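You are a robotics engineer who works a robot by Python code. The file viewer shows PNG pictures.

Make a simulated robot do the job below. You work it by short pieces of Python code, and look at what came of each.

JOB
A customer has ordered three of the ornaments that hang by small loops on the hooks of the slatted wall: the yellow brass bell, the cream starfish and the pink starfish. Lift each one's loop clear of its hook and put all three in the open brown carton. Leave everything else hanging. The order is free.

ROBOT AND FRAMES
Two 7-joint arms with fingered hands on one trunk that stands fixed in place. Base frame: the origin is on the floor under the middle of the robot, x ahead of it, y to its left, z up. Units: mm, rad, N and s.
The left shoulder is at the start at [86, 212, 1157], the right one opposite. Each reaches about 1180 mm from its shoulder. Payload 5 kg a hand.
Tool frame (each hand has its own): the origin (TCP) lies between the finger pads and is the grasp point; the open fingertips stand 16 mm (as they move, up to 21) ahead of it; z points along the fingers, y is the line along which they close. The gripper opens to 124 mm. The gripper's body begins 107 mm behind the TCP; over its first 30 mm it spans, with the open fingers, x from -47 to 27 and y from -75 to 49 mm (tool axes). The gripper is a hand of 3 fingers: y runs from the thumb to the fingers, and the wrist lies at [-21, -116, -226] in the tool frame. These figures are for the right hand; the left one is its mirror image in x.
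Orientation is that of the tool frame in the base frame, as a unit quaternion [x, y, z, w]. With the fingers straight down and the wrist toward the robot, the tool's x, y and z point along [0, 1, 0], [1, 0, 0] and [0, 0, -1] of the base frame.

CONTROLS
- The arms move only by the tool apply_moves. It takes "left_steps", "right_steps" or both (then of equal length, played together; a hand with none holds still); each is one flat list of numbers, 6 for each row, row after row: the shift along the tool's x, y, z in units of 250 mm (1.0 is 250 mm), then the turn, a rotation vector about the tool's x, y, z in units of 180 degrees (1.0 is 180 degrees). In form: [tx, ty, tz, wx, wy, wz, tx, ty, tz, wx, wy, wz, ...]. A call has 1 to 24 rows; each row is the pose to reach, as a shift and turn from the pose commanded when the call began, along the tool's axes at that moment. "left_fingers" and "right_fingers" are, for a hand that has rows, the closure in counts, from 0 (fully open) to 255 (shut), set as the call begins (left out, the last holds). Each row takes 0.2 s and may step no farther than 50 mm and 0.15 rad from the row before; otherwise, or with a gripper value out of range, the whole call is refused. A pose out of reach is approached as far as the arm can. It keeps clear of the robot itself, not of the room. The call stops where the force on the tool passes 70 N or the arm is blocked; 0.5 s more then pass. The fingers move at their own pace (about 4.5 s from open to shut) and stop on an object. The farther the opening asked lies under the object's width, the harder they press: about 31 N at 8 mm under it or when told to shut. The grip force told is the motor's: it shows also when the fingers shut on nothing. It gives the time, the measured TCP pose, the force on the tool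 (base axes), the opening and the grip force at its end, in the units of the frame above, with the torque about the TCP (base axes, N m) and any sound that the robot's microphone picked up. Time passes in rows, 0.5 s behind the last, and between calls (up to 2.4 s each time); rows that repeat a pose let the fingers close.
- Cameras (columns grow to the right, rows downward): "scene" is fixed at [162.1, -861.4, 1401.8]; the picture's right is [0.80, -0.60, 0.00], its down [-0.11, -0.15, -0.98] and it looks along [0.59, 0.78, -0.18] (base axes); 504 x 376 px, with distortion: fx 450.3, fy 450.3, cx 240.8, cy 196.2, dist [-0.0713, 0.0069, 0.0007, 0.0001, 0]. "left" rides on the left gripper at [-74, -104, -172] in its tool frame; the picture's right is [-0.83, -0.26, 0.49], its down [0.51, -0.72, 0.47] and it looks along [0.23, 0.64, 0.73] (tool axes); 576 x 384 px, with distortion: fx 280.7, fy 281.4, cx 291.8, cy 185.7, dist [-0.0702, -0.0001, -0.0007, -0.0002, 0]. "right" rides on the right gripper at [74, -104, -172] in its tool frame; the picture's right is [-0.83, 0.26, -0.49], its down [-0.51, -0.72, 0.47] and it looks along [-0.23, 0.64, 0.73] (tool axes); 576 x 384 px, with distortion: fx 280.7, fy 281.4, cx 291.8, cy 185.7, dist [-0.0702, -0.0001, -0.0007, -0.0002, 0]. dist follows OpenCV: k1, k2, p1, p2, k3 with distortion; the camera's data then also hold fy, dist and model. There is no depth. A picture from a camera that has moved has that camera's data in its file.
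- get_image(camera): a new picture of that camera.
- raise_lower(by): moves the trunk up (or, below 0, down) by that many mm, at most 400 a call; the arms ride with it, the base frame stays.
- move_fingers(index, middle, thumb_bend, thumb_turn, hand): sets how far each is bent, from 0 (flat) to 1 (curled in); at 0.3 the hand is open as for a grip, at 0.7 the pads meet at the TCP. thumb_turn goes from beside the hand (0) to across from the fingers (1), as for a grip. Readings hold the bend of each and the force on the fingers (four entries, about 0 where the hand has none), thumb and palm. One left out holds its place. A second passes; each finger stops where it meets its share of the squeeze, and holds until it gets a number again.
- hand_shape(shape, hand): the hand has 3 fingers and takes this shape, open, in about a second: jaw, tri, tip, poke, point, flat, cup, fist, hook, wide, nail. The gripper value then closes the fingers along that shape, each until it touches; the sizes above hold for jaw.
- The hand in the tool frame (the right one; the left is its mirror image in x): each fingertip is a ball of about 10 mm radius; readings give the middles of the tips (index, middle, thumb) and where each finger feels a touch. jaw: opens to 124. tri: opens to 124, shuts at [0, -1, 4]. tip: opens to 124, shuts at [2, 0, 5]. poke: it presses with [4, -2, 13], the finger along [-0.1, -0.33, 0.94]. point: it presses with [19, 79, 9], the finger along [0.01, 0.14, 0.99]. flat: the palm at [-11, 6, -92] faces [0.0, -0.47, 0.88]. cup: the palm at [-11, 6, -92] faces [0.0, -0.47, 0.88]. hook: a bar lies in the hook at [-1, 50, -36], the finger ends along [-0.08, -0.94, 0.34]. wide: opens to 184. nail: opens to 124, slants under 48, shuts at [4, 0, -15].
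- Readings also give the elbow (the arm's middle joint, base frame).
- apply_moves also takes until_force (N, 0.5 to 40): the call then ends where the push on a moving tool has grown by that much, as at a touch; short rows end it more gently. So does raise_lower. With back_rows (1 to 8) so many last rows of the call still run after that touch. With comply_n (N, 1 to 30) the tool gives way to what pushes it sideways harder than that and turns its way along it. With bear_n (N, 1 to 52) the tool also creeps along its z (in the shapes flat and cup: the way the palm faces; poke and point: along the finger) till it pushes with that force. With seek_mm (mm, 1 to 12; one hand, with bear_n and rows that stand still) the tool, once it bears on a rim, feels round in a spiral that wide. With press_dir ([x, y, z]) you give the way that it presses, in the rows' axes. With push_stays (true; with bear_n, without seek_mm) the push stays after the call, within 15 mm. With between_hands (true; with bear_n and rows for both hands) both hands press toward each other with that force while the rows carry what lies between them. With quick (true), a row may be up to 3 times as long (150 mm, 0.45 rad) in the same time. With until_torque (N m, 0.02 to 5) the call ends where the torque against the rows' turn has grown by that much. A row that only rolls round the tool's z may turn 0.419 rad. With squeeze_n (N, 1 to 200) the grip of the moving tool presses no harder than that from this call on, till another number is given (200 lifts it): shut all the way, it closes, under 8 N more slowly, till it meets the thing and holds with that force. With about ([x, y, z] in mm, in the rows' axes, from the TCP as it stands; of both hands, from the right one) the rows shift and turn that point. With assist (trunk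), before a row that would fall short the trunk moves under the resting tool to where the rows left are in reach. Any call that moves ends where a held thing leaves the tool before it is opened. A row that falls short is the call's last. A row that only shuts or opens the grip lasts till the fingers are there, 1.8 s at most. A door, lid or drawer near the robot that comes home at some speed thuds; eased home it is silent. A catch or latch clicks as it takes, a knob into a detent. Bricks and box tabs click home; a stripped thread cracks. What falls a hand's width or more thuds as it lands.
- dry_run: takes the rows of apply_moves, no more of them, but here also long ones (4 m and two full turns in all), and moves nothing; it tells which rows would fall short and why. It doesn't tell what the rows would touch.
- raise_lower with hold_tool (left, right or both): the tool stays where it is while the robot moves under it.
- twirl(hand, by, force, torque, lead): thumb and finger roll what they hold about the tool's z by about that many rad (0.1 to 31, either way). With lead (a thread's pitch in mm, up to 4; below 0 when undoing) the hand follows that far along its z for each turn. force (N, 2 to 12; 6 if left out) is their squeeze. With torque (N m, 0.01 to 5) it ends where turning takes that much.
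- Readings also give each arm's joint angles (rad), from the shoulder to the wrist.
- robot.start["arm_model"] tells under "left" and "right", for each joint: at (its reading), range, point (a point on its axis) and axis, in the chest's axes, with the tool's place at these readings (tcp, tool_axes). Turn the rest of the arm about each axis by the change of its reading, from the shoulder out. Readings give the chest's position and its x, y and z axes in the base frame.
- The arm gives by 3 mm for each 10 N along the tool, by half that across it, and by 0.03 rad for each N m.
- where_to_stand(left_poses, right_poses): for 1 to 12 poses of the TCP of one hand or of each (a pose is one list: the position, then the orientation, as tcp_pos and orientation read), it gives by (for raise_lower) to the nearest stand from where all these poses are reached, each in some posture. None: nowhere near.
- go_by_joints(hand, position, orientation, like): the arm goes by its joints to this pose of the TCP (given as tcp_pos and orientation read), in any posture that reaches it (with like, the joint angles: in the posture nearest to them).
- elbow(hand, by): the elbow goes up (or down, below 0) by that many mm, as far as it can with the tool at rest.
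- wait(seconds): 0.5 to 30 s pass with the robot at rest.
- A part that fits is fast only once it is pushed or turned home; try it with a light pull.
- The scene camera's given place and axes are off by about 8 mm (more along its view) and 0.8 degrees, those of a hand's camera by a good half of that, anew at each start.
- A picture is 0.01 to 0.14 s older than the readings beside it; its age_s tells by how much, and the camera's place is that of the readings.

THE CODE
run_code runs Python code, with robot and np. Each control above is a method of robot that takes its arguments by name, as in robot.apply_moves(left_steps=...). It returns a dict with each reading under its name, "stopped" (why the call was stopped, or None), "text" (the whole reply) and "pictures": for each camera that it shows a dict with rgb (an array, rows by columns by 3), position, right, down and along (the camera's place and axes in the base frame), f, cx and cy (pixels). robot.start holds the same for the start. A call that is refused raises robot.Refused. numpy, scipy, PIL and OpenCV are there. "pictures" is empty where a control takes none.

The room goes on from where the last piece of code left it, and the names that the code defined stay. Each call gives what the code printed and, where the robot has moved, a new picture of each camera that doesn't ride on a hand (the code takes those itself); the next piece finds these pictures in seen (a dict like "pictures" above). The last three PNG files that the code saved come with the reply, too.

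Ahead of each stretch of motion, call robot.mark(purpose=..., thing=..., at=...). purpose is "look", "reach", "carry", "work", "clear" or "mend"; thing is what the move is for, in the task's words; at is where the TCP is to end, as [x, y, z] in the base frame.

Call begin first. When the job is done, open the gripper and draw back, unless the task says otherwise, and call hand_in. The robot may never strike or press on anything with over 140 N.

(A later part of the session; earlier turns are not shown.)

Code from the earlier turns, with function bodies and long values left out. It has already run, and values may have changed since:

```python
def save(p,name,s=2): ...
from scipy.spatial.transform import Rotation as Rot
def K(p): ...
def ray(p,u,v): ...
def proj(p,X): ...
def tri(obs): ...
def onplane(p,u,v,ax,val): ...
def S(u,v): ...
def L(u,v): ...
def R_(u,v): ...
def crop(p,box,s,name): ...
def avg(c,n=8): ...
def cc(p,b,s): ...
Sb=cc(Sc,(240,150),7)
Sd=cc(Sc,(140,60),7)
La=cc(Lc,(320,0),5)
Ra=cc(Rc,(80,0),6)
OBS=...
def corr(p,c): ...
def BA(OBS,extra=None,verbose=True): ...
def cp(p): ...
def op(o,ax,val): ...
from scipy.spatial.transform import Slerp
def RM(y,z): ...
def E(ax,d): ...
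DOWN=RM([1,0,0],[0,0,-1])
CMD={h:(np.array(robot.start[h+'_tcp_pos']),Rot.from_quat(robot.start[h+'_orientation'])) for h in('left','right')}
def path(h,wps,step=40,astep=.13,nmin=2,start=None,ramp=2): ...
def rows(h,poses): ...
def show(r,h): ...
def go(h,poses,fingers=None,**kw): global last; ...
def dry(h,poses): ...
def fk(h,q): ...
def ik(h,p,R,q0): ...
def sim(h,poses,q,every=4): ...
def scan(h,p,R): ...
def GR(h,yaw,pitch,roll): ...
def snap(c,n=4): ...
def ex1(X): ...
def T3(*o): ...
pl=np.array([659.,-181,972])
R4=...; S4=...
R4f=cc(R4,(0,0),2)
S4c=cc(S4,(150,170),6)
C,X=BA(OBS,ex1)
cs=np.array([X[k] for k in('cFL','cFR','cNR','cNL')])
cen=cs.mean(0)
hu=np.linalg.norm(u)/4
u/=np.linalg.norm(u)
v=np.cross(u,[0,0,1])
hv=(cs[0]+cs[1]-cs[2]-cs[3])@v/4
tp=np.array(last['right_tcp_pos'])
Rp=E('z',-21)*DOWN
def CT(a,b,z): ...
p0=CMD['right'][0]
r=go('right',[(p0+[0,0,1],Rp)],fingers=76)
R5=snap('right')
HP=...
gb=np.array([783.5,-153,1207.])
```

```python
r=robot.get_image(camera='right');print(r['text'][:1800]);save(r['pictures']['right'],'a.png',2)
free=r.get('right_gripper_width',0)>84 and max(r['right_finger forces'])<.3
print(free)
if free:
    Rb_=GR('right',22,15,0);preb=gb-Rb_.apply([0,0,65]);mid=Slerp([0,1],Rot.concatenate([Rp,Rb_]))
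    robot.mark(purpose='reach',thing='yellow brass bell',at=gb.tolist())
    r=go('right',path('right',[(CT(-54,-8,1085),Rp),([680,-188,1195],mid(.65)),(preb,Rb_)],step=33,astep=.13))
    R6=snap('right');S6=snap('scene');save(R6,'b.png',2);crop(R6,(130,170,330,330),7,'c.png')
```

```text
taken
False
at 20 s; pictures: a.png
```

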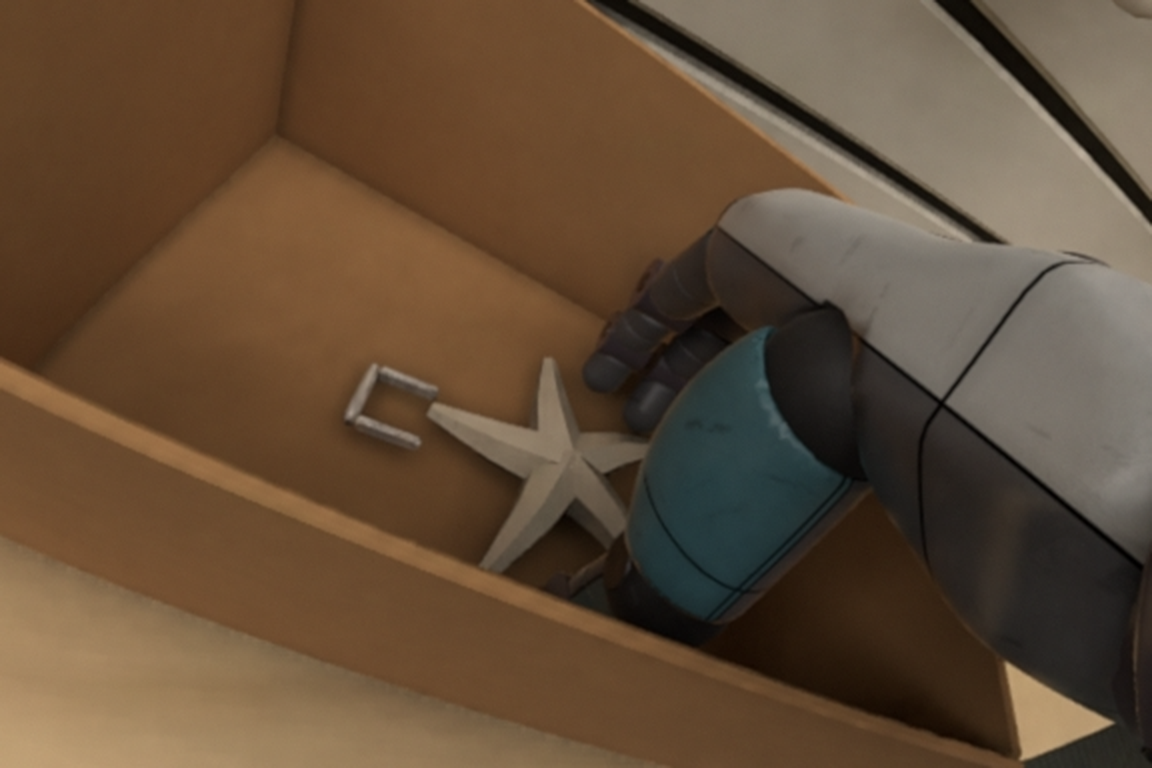

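```python
Rb_=GR('right',22,15,0);preb=gb-Rb_.apply([0,0,65]);mid=Slerp([0,1],Rot.concatenate([Rp,Rb_]))
robot.mark(purpose='reach',thing='yellow brass bell',at=gb.tolist())
r=go('right',path('right',[(CT(-54,-8,1085),Rp),([680,-188,1195],mid(.65)),(preb,Rb_)],step=33,astep=.13,ramp=3),fingers=68)
R6=snap('right');S6=snap('scene');save(R6,'b.png',2);crop(R6,(130,170,330,330),7,'c.png')
```

```text
t 24.3 stopped None
  tcp_pos [726.0, -176.3, 1222.5]
  orientation [0.778, 0.151, 0.598, -0.115]
  ft_force [0.1, -0.2, 0.2]
  wrist_torque [0.01, 0.01, 0.01]
  gripper_width 91.0
  grasp_force 0.0
  finger forces [0.0, 0.0, 0.1, 0.0, 0.0, 0.0]
  fingertips [[8.2, 55.3, 5.0], [-16.1, 54.7, 4.9], [0.2, -56.0, 3.7]]
  joint angles [-0.236, 2.271, 1.007, 2.391, -2.559, 1.548, 0.131]
  elbow [340.3, -557.5, 1371.9]
 * right joints allow a turn about the tool's z of [3.84, -0.349]
at 24 s; pictures: scene, b.png, c.png
```

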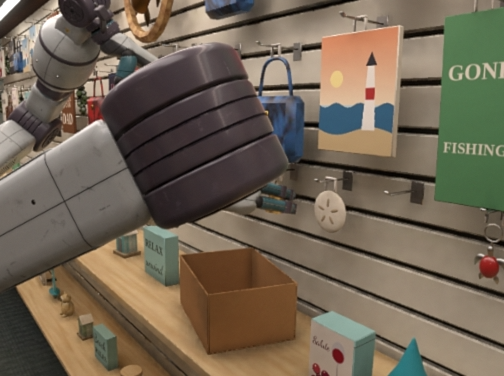

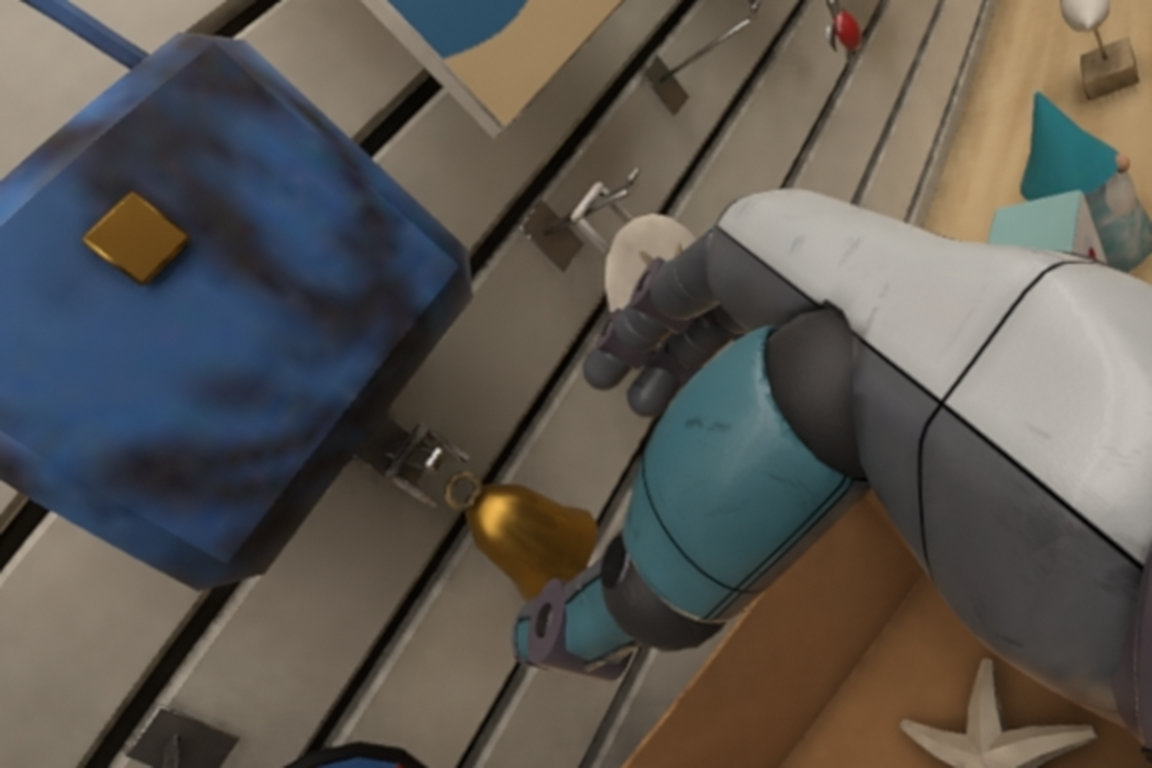

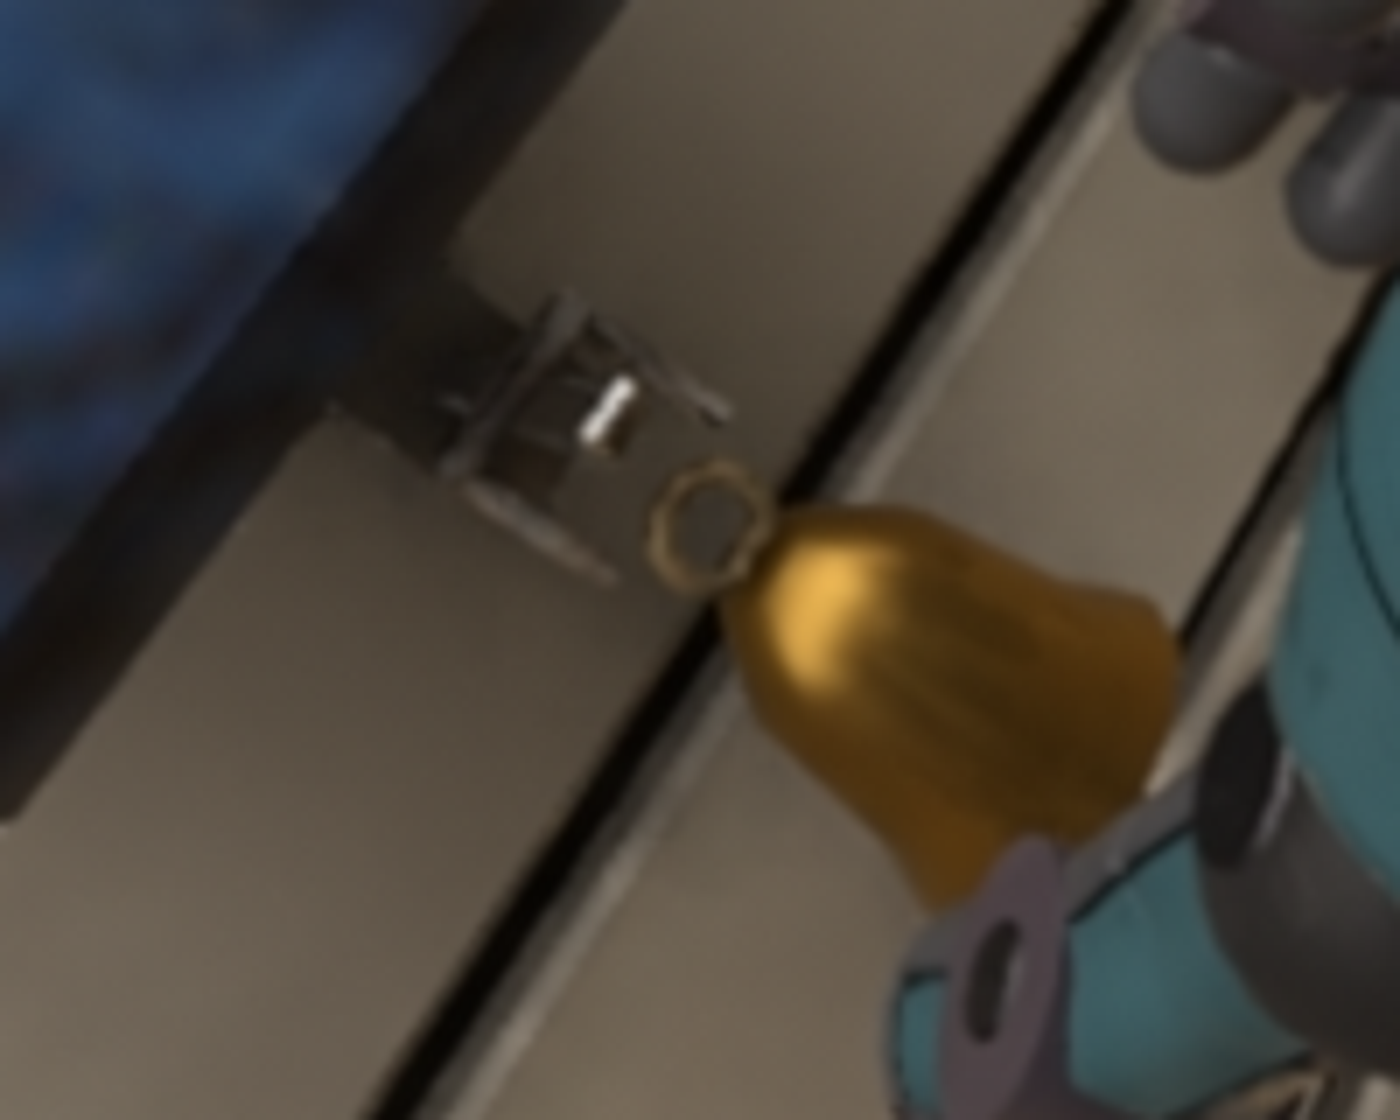

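```python
R6c=cc(R6,(130,170),7);R6f=cc(R6,(0,0),2)
OBS['bTL'].append(R6c(452,466));OBS['bTR'].append(R6c(572,303));OBS['dTL'].append(R6f(575,217));OBS['dTR'].append(R6f(599,186))
OBS['picBL'].append(R6f(502,128));OBS['belltop']=[Sb(258,260),R6c(755,558),Ra(680,368),La(655,425)]
C,X=BA(OBS,ex1,False)
for k in('bTL','bTR','btip','belltop','dTL'):print(k,X[k],[float(np.linalg.norm(proj(cp(p),X[k])[0]-[a,b]).round(1)) for p,a,b in OBS[k]])
print('tip',op(R6c(612,414),0,742),'rim',op(R6c(1170,630),0,783),op(R6c(935,905),0,783))
print('bag',T3(R6f(458,262),Ra(913,335),Sd(1015,690)),[op(Sd(1075,722),0,x) for x in(765,780,800)],[op(R6f(335,437),0,x) for x in(755,765)],op(R6f(355,457),0,800))
```

```text
bTL [ 783.7 -140.  1269.3] [0.4, 0.2, 0.1]
bTR [ 784.2 -163.1 1269.3] [0.2, 0.8, 0.4]
btip [ 743.8 -151.5 1272. ] [0.2, 0.2]
belltop [ 781.2 -151.  1232. ] [0.5, 0.2, 0.7, 0.6]
dTL [ 783.9 -289.5 1269.9] [0.4, 0.3, 0.7, 0.7, 0.6]
tip [ 742.  -151.1 1270.9] rim [ 783.  -175.2 1170.9] [ 783.  -127.2 1182. ]
bag (array([ 748.3, -212.7, 1303.3]), array([2.3, 2.1, 3. ])) [array([ 765. , -219.7, 1290.9]), array([ 780. , -203.6, 1288.2]), array([ 800. , -182.1, 1284.7])] [array([ 755. , -138.8, 1300. ]), array([ 765. , -139.1, 1298.3])] [ 800.  -138.2 1280.7]
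at 24 s; pictures: none, as the robot has not moved
```

```python
gb=np.array([782,-151.5,1205.])
robot.mark(purpose='reach',thing='yellow brass bell',at=gb.tolist())
r=go('right',path('right',[(gb,Rb_)],step=20),fingers=118)
if not r['stopped']:
    r=go('right',[(gb,Rb_)],fingers=255,squeeze_n=8)
R7=snap('right');S7=snap('scene');crop(R7,(130,110,370,330),5,'a.png')
```

```text
t 25.9 stopped None
  tcp_pos [781.9, -151.0, 1203.7]
  orientation [0.778, 0.151, 0.598, -0.115]
  ft_force [0.0, 0.4, -0.5]
  wrist_torque [-0.03, 0.03, -0.03]
  gripper_width 66.6
  grasp_force 0.0
  finger forces [0.0, 0.0, 0.1, 0.0, 0.0, 0.0]
  fingertips [[7.9, 43.3, 5.0], [-16.5, 42.2, 4.8], [-0.5, -44.0, 4.1]]
  joint angles [-0.316, 2.37, 1.002, 2.255, -2.599, 1.501, 0.162]
  elbow [382.7, -525.9, 1372.0]
 * right joints allow a turn about the tool's z of [3.665, -0.349]
t 28.2 stopped None
  tcp_pos [781.6, -151.2, 1203.9]
  orientation [0.778, 0.151, 0.598, -0.115]
  ft_force [-0.2, 0.7, -0.1]
  wrist_torque [0.02, 0.01, 0.02]
  gripper_width 32.4
  grasp_force 6.1
  finger forces [3.2, 1.7, 0.0, 0.1, 4.8, 0.0]
  fingertips [[7.9, 18.9, 5.0], [-15.4, 27.9, 5.0], [-0.7, -32.2, 4.3]]
  joint angles [-0.316, 2.37, 1.002, 2.257, -2.599, 1.501, 0.162]
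  elbow [377.1, -523.8, 1371.6]
 * left_mean force [0.08, -0.02, 0.19]
 * right_mean force [-0.04, -0.05, 0.27]
 * right_touch [[6.2, 12.0, 3.9], [-17.9, 20.3, 3.7], [-3.2, -22.9, 5.6]]
 * right joints allow a turn about the tool's z of [3.665, -0.349]
at 28 s; pictures: scene, a.png
```

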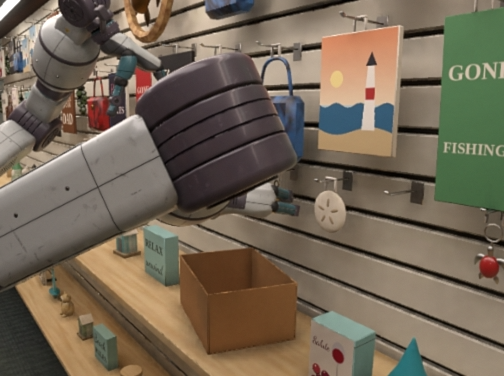

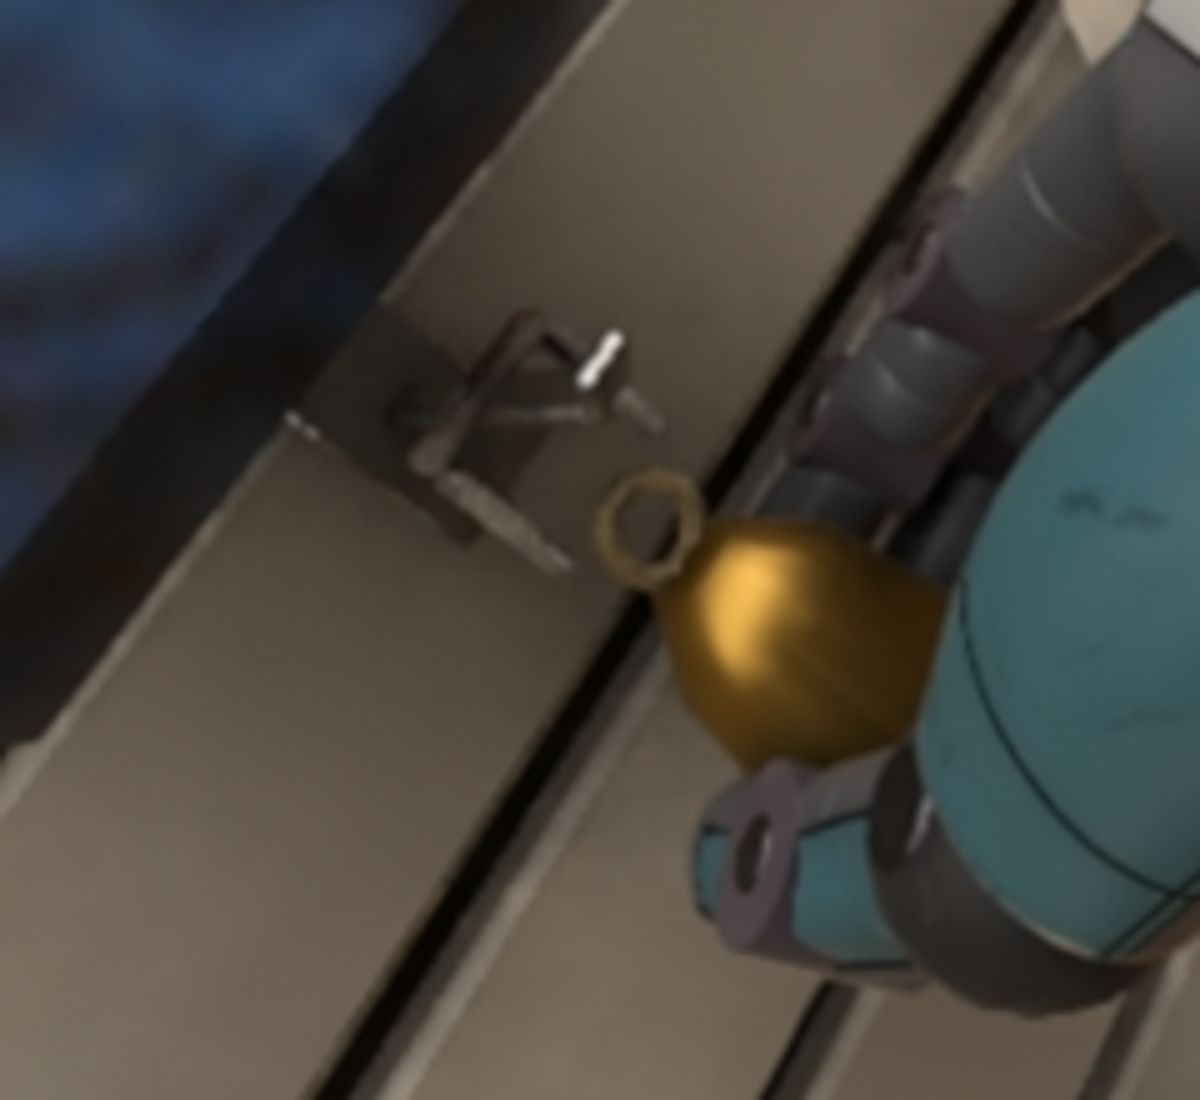

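```python
R7c=cc(R7,(130,110),5)
for n,o in dict(TL=R7c(424,460),TR=R7c(527,322),BL=R7c(563,566),BR=R7c(658,428),top=R7c(683,557)).items():print(n,op(o,0,784))
print('tip',op(R7c(603,362),0,743))
robot.mark(purpose='work',thing='yellow brass bell: lift its loop clear of the hook',at=(gb+[-65,0,10]).tolist())
r=go('right',[(gb+[0,0,2],Rb_),(gb+[-3,0,6],Rb_),(gb+[-10,0,8],Rb_),(gb+[-17,0,9],Rb_)])
R8=snap('right');crop(R8,(130,110,370,330),5,'a.png')
```

```text
TL [ 784.  -139.5 1269.9]
TR [ 784.  -162.4 1269.6]
BL [ 784.  -139.3 1245.9]
BR [ 784.  -162.7 1245.6]
top [ 784.  -150.5 1231.5]
tip [ 743.  -151.9 1271.4]
t 29.5 stopped None
  tcp_pos [762.4, -151.5, 1213.4]
  orientation [0.778, 0.151, 0.599, -0.116]
  ft_force [0.7, 0.0, -1.4]
  wrist_torque [-0.06, 0.05, 0.0]
  gripper_width 34.3
  grasp_force 7.7
  finger forces [4.5, 2.7, 0.1, 0.0, 7.2, 0.1]
  fingertips [[9.5, 18.9, 3.7], [-15.8, 26.9, 4.3], [0.5, -30.4, 2.6]]
  joint angles [-0.298, 2.354, 1.021, 2.295, -2.576, 1.529, 0.154]
  elbow [372.8, -530.9, 1373.9]
 * right_touch [[5.8, 11.3, 2.7], [-18.1, 19.4, 2.8], [-2.2, -22.8, 3.7]]
 * right joints allow a turn about the tool's z of [6.283, -0.349]
at 30 s; pictures: scene, a.png
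```

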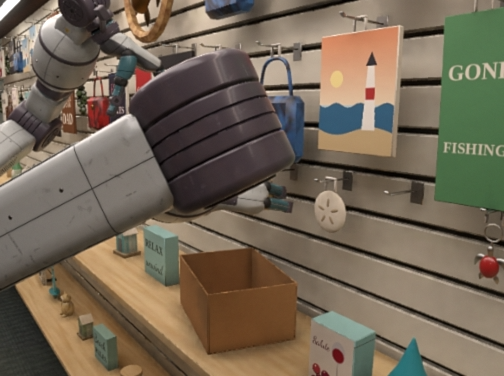

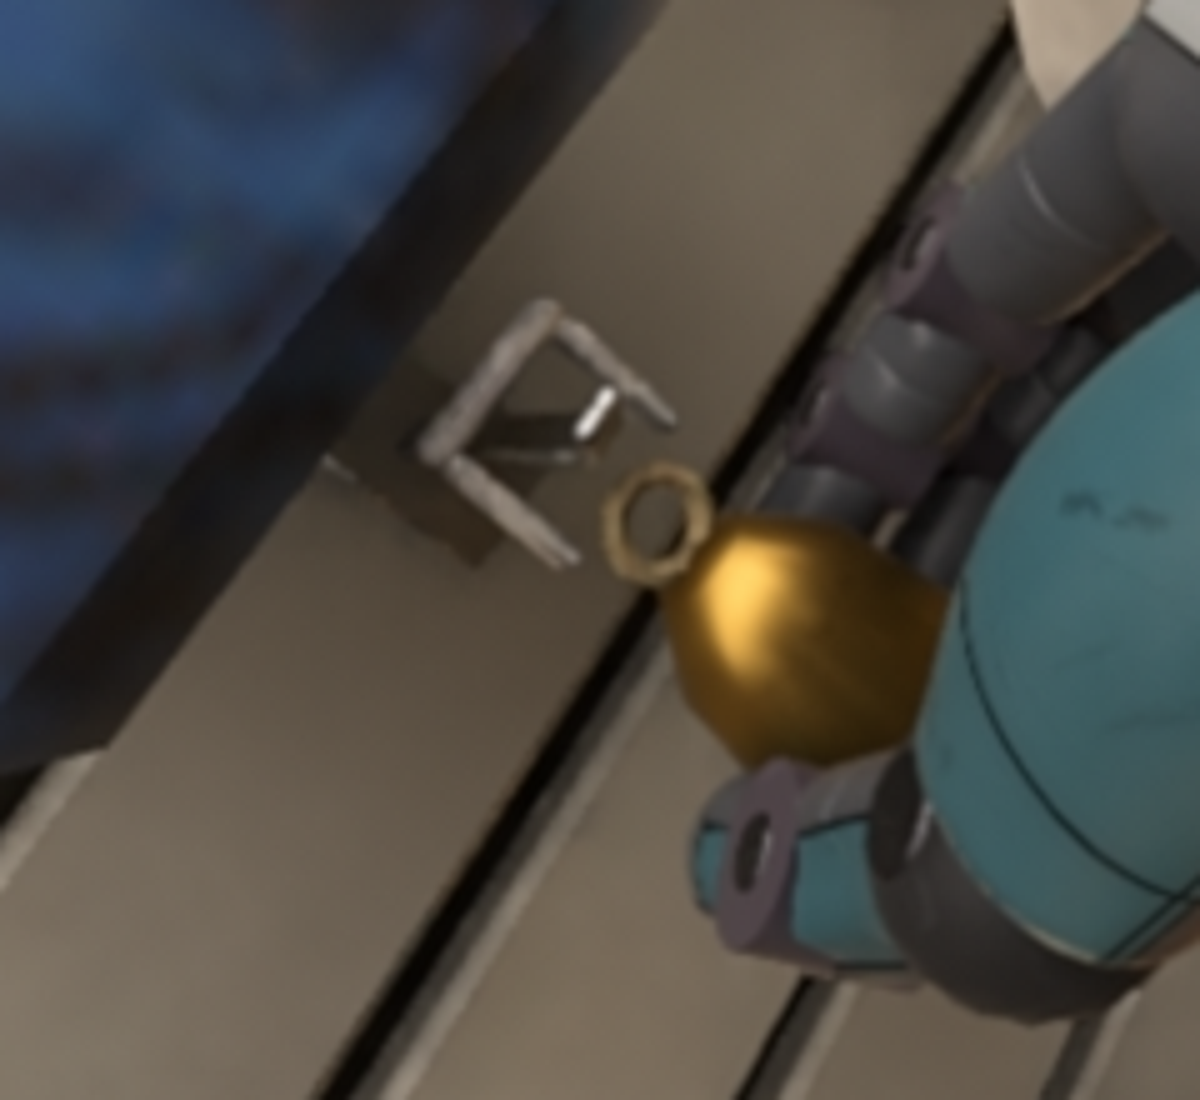

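```python
R8c=cc(R8,(130,110),5)
for n,o in dict(TL=R8c(430,452),TR=R8c(545,310),BL=R8c(570,562),BR=R8c(672,422)).items():print(n,op(o,0,763))
r=go('right',path('right',[(gb+[-28,0,11],Rb_),(gb+[-62,0,11.5],Rb_)],step=9,ramp=1),until_force=3)
R8=snap('right');crop(R8,(130,110,370,330),5,'a.png')
```

```text
TL [ 763.  -138.9 1280.9]
TR [ 763.  -162.9 1279.7]
BL [ 763.  -138.5 1256.8]
BR [ 763.  -162.4 1255.8]
t 31.8 stopped None
  tcp_pos [719.0, -150.8, 1214.2]
  orientation [0.778, 0.151, 0.599, -0.116]
  ft_force [0.4, -1.1, -1.4]
  wrist_torque [0.0, -0.03, -0.02]
  gripper_width 34.4
  grasp_force 7.6
  finger forces [4.6, 2.6, 0.0, 0.1, 7.3, 0.1]
  fingertips [[9.5, 18.9, 3.7], [-15.8, 26.9, 4.3], [0.5, -30.4, 2.6]]
  joint angles [-0.258, 2.335, 1.023, 2.398, -2.546, 1.595, 0.183]
  elbow [357.8, -533.8, 1381.4]
 * right_touch [[6.1, 11.2, 2.7], [-17.6, 20.8, 2.6], [-1.8, -23.7, 3.3]]
 * right joints allow a turn about the tool's z of [6.283, -0.349]
at 32 s; pictures: scene, a.png
```

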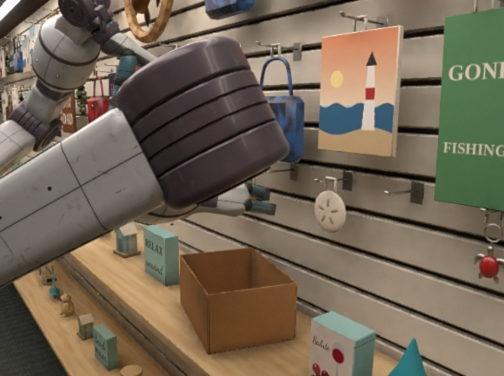

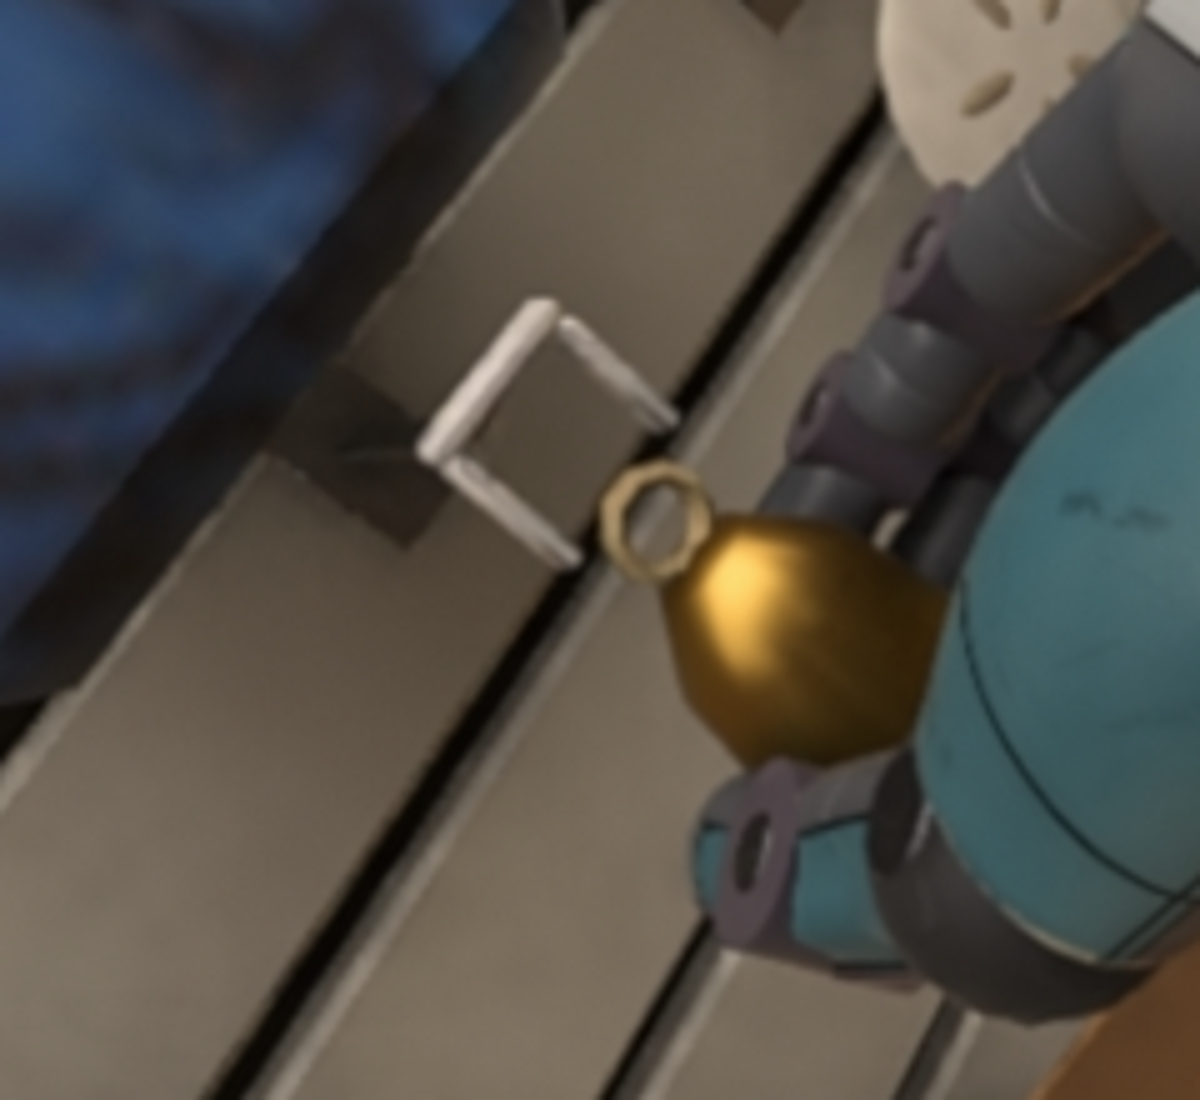

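```python
ax=Rb_.inv().apply([0,0,1]);w=np.array([-21,-116,-226.]);wp=w-(w@ax)*ax;wp/=np.linalg.norm(wp)
def hand_spheres(op_,mir=1):
    h=op_/2+10;k=.62*h+37
    S_=[([8,h,5],10),([-16,h,5],10),([12,h+12,-14],13),([-19,h+12,-14],13),([14,k,-41],14),([-22,k,-41],14),([14,38,-95],16),([-22,38,-95],16),([0,-h,4],11),([0,-h-3,-19],13),([0,-.5*h-28,-66],17),([0,-35,-105],25),([-10,-10,-122],36),([-15,-40,-140],38),([-21,-65,-159],48),([-21,-90,-192],65),([-21,-116,-226],80),([74,-104,-172],30)]
    return np.array([s[0] for s in S_],float)*[mir,1,1],np.array([s[1] for s in S_],float)
def wall_clear(p,R,sp):
    W=p+R.apply(sp[0]);a=(W-cen)@u;b=(W-cen)@v;dz=np.maximum(W[:,2]-1069,0)
    da=np.abs(a)-(hu-2);db=np.abs(b)-(hv-2)
    d=np.where((da<0)&(db<0),np.minimum(-da,-db),np.hypot(np.maximum(da,0),np.maximum(db,0)))
    return np.hypot(d,dz)-2-sp[1]
def bellR(tilt,az):
    t=np.radians(tilt);n=np.cos(t)*ax+np.sin(t)*wp;hz=w-(w@n)*n;hz/=np.linalg.norm(hz)
    d=-u*np.cos(np.radians(az))-v*np.sin(np.radians(az))
    return Rot.align_vectors([[0,0,1],d],[n,hz])[0]
for az in(25,35,45):
    Rq=bellR(36,az);pq=CT(68,10,990)
    print(az,np.degrees((Rb_.inv()*Rq).magnitude()),wall_clear(pq,Rq,hand_spheres(62)),pq+Rq.apply(w),pq+Rq.apply([74,-104,-172]))
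Rq=bellR(36,35);mid=Slerp([0,1],Rot.concatenate([Rb_,Rq]))
pa=path('right',[([692,-135,1190],mid(.4)),(CT(52,2,1110),Rq),(CT(68,8,1008),Rq)],step=26,astep=.12)
dry('right',pa+[(CT(68,8,985),Rq)])
sp=hand_spheres(36);sp=(np.r_[sp[0],[ax*66,-ax*20]],np.r_[sp[1],14,27])
for p,R in pa:
    W=p+R.apply(sp[0]);i=(W[:,0]+sp[1]).argmax();print(p,wall_clear(p,R,sp).min().round(),W[i]+[sp[1][i],0,0])
```

```text
25 63.47318829979798 [ 23.8  28.9   5.2  11.7 -10.   -2.4   2.1   9.6  30.9  42.1  41.9  53.9  28.7  41.8  18.6  11.8  19.9  94.7] [ 588.5 -207.7 1169. ] [ 641.1 -113.1 1188.7]
35 55.65939170235363 [23.1 31.2  6.5 16.9 -5.5  6.5 12.6 24.6 24.  37.5 35.  42.  44.4 24.8  3.   3.3 18.4 91.9] [ 567.1 -184.5 1169. ] [ 635.2 -100.5 1188.7]
45 48.58069591685585 [23.6 34.4  9.5 23.4  1.  17.2 24.5 40.6 17.5 30.4 29.4 31.  36.5  9.3 -7.6  2.1 23.1 90.2] [ 550.  -157.9 1169. ] [ 631.6  -87.  1188.7]
every row is in reach
right fingertips at the last pose, as now bent (base frame): [[729.0, -74.0, 982.0], [723.0, -91.0, 964.0], [683.0, -56.0, 990.0]]
[ 716.1 -150.5 1214.9] 106.0 [ 743.8 -173.3 1221.1]
[ 708.5 -148.  1210.9] 106.0 [ 737.7 -169.7 1216.6]
[ 698.7 -143.4 1203.6] 105.0 [ 730.  -163.3 1208.2]
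[ 692.8 -137.9 1194.7] 102.0 [ 726.  -155.9 1198.1]
[ 692.1 -131.3 1184.5] 97.0 [ 727.6 -166.4 1198.9]
[ 692.7 -121.9 1172. ] 90.0 [ 732.1 -154.6 1185.4]
[ 693.9 -110.8 1157.4] 79.0 [ 737.7 -166.9 1185.5]
[ 695.3  -99.8 1141. ] 66.0 [ 745.6 -152.7 1167.9]
[ 696.9  -90.7 1123.3] 53.0 [ 753.3 -139.7 1148.4]
[ 698.6  -84.9 1104.6] 36.0 [ 759.1 -130.9 1128.2]
[ 700.6  -80.5 1083.7] 24.0 [ 761.  -126.5 1107.2]
[ 702.9  -76.7 1060.3] 12.0 [ 763.4 -122.7 1083.9]
[ 705.6  -74.  1035. ] 7.0 [ 766.1 -120.  1058.6]
[ 707.6  -73.  1017.1] 1.0 [ 768.1 -119.  1040.7]
[ 708.6  -72.7 1008. ] 0.0 [ 769.1 -118.7 1031.6]
at 32 s; pictures: scene
```

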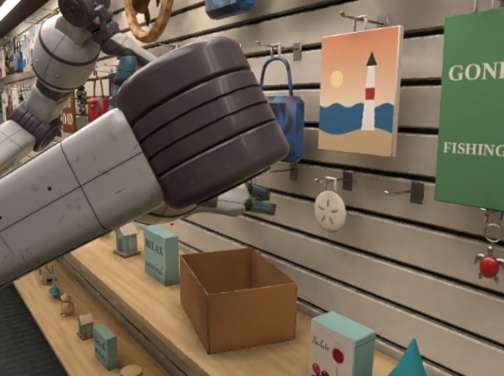

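```python
def bellR2(tilt,az,ph):
    t=np.radians(tilt);n=np.cos(t)*ax+np.sin(t)*Rot.from_rotvec(ax*np.radians(ph)).apply(wp);hz=w-(w@n)*n;hz/=np.linalg.norm(hz)
    d=-u*np.cos(np.radians(az))-v*np.sin(np.radians(az))
    return Rot.align_vectors([[0,0,1],d],[n,hz])[0]
spo=hand_spheres(56)
for tilt in(36,40,50,60):
    best=[]
    for az in range(5,50,5):
        for ph in(-25,-12,0,12,25):
            Rq=bellR2(tilt,az,ph)
            for uu in(60,70):
                for vv in range(-24,12,4):
                    best.append((wall_clear(CT(uu,vv,988),Rq,(np.r_[spo[0],[ax*64]],np.r_[spo[1],3])).min().round(1),az,ph,uu,vv))
    print(tilt,sorted(best)[-3:])
```

```text
36 [(np.float64(5.8), 20, 0, 70, -12), (np.float64(5.8), 20, 0, 70, -8), (np.float64(5.9), 20, 0, 60, -8)]
40 [(np.float64(12.5), 20, 0, 60, -16), (np.float64(12.9), 15, -12, 60, -20), (np.float64(12.9), 15, -12, 60, -16)]
50 [(np.float64(18.1), 15, -25, 60, -16), (np.float64(18.3), 10, -25, 60, -24), (np.float64(20.0), 10, -25, 60, -20)]
60 [(np.float64(24.5), 15, -25, 60, -16), (np.float64(24.5), 15, -25, 60, -12), (np.float64(25.8), 10, -25, 60, -20)]
at 32 s; pictures: none, as the robot has not moved
```

```python
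Rq=bellR2(40,17,-8);pq=CT(66,-15,988);print(wall_clear(pq,Rq,spo));print((pq+Rq.apply(spo[0]))[:,2]-spo[1])
mid=Slerp([0,1],Rot.concatenate([Rb_,Rq]))
pa=path('right',[([690,-135,1190],mid(.4)),(CT(54,-14,1105),Rq),(CT(66,-15,1012),Rq)],step=24,astep=.12)
t=robot.dry_run(right_steps=rows('right',pa+[(CT(66,-15,984),Rq)]))['text'];print(len(pa),t,min(wall_clear(p,R,sp).min() for p,R in pa))
if t.startswith('every'):
    robot.mark(purpose='carry',thing='yellow brass bell',at=pq.tolist())
    r=go('right',pa)
    R9=snap('right');S9=snap('scene');L9=snap('left');save(R9,'a.png',2);crop(S9,(100,170,340,370),5,'b.png');save(L9,'c.png',2)
```

```text
[29.1 47.2 32.8 40.5 14.  22.9 17.9 26.8 21.7 23.4 26.9 41.2 40.9 33.2 15.6 16.2 28.4 98.2]
[ 965.2  950.7  973.5  954.8  988.8  967.  1033.2 1011.5  988.3 1003.7 1035.  1050.  1035.6 1054.4 1063.5 1079.1 1097.7 1162.6]
16 every row is in reach
right fingertips at the last pose, as now bent (base frame): [[706.0, -64.0, 979.0], [702.0, -83.0, 961.0], [658.0, -57.0, 992.0]] -2.9573541574349633
t 35.6 stopped None
  tcp_pos [684.9, -68.5, 1012.0]
  orientation [0.781, 0.492, 0.17, -0.345]
  ft_force [-0.4, 0.2, -0.9]
  wrist_torque [-0.02, 0.0, 0.02]
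  gripper_width 33.6
  grasp_force 8.1
  finger forces [4.2, 2.7, 0.1, 0.1, 6.5, 0.0]
  fingertips [[8.4, 19.2, 5.4], [-14.7, 27.5, 3.9], [0.5, -30.4, 2.6]]
  joint angles [-0.387, 2.244, 0.927, 2.142, -1.71, 0.668, -1.157]
  elbow [358.6, -567.8, 1325.9]
 * right_touch [[5.4, 12.9, 2.7], [-16.7, 19.5, 3.4], [-2.3, -23.4, 3.7]]
 * right joints allow a turn about the tool's z of [6.283, -2.967]
at 36 s; pictures: scene, a.png, b.png, c.png
```

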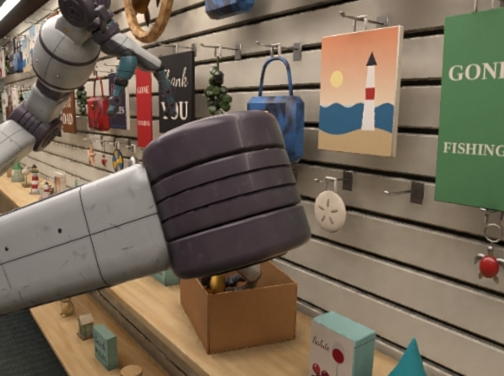

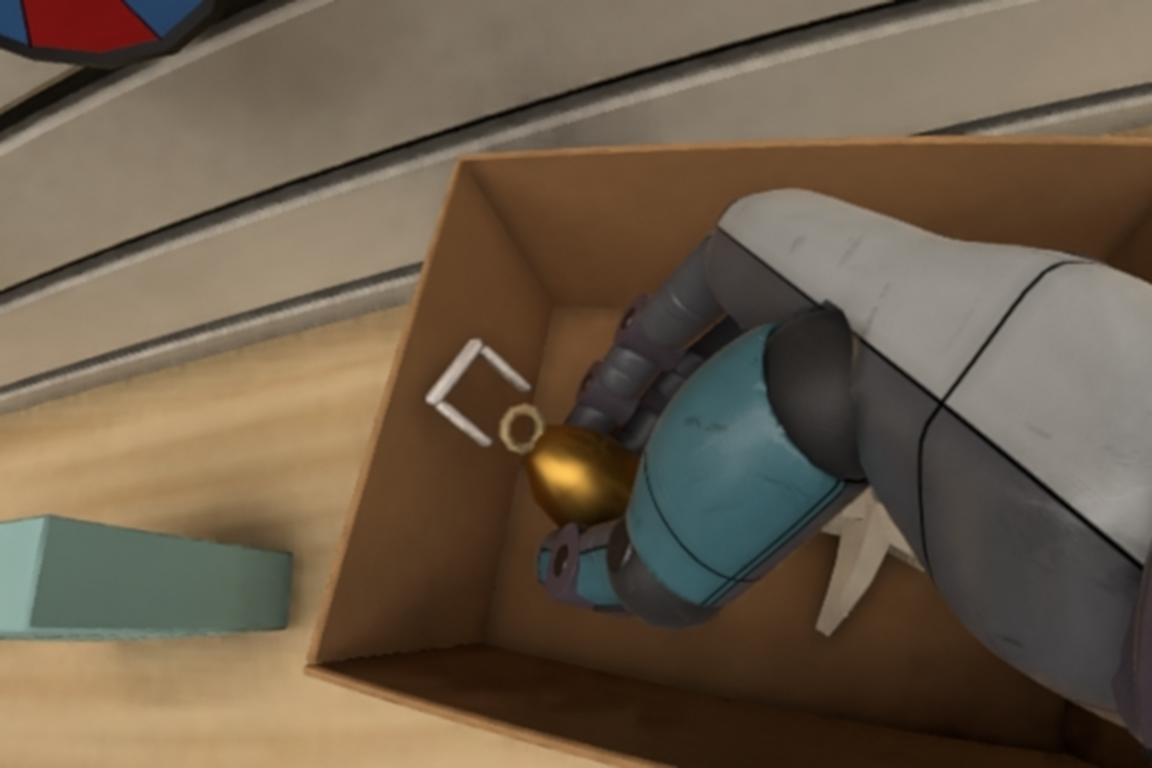

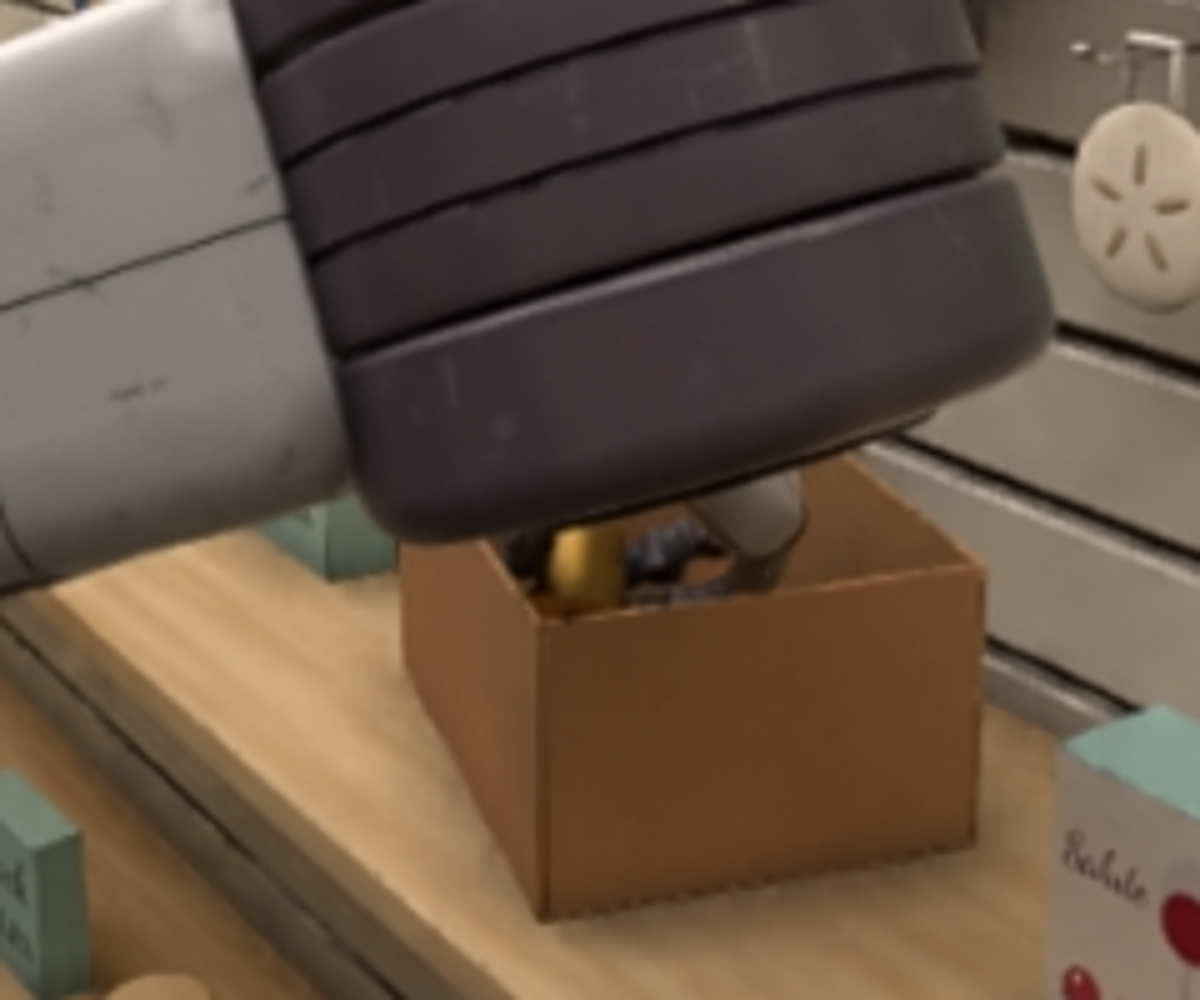

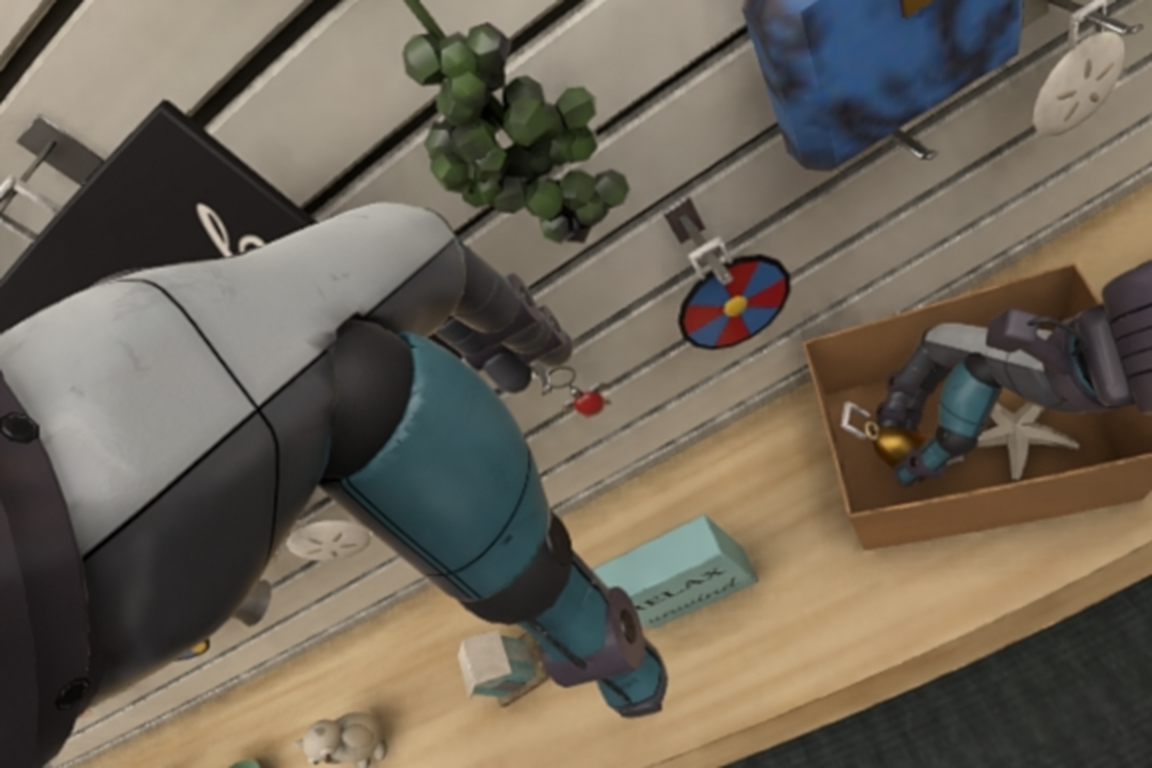

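```python
r=go('right',[(CT(66,-15,z),Rq) for z in(1007,1002,998,995,993,991,989,987,985,983)],until_force=2)
p0=CMD['right'][0];CMD['right']=(p0,Rq)
if r['stopped'] and p0[2]<1000:
    robot.mark(purpose='clear',thing='yellow brass bell',at=[520,-340,1260])
    r=go('right',[(p0,Rq)],fingers=140)
R9=snap('right');L9=snap('left');save(R9,'a.png',2);crop(L9,(390,120,576,290),6,'c.png')
```

```text
t 38.2 stopped stopped in row 10 (right hand): the force on the tool changed by as much as was asked; the commanded pose now lies on the row's line, as far along as the tool got
  tcp_pos [684.5, -68.0, 985.4]
  orientation [0.781, 0.492, 0.171, -0.345]
  ft_force [0.1, 0.4, -0.7]
  wrist_torque [-0.06, -0.02, 0.01]
  gripper_width 33.5
  grasp_force 7.8
  finger forces [4.3, 3.5, 0.1, 0.1, 6.8, 0.0]
  fingertips [[8.4, 19.2, 5.4], [-14.7, 27.5, 3.9], [1.1, -31.6, 3.1]]
  joint angles [-0.421, 2.253, 0.906, 2.147, -1.787, 0.641, -1.108]
  elbow [369.9, -562.9, 1318.1]
 * right_touch [[5.8, 12.0, 3.0], [-16.8, 21.2, 5.5], [-1.4, -23.6, 3.4]]
 * right joints allow a turn about the tool's z of [6.283, -2.793]
 * stopped in row 10 (right hand) the force on the tool changed by as much as was asked; the commanded pose now lies on the row's line, as far along as the tool got
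t 39.7 stopped None
  tcp_pos [686.0, -67.3, 988.7]
  orientation [0.78, 0.494, 0.173, -0.342]
  ft_force [-2.6, 1.3, 8.6]
  wrist_torque [-0.15, -0.19, -0.03]
  gripper_width 57.1
  grasp_force 0.0
  finger forces [0.0, 9.0, 0.0, 0.0, 0.1, 0.0]
  fingertips [[8.1, 37.0, 5.0], [-15.2, 38.8, 3.3], [0.0, -39.3, 2.8]]
  joint angles [-0.417, 2.253, 0.908, 2.149, -1.789, 0.642, -1.107]
  elbow [368.3, -565.0, 1317.3]
 * left_mean force [0.01, 0.04, 0.09]
 * right_mean force [-0.99, 0.5, 3.21]
 * right_touch [None, [-21.1, 44.8, 10.0], None]
 * right joints allow a turn about the tool's z of [6.283, -2.793]
at 40 s; pictures: scene, a.png, c.png
```

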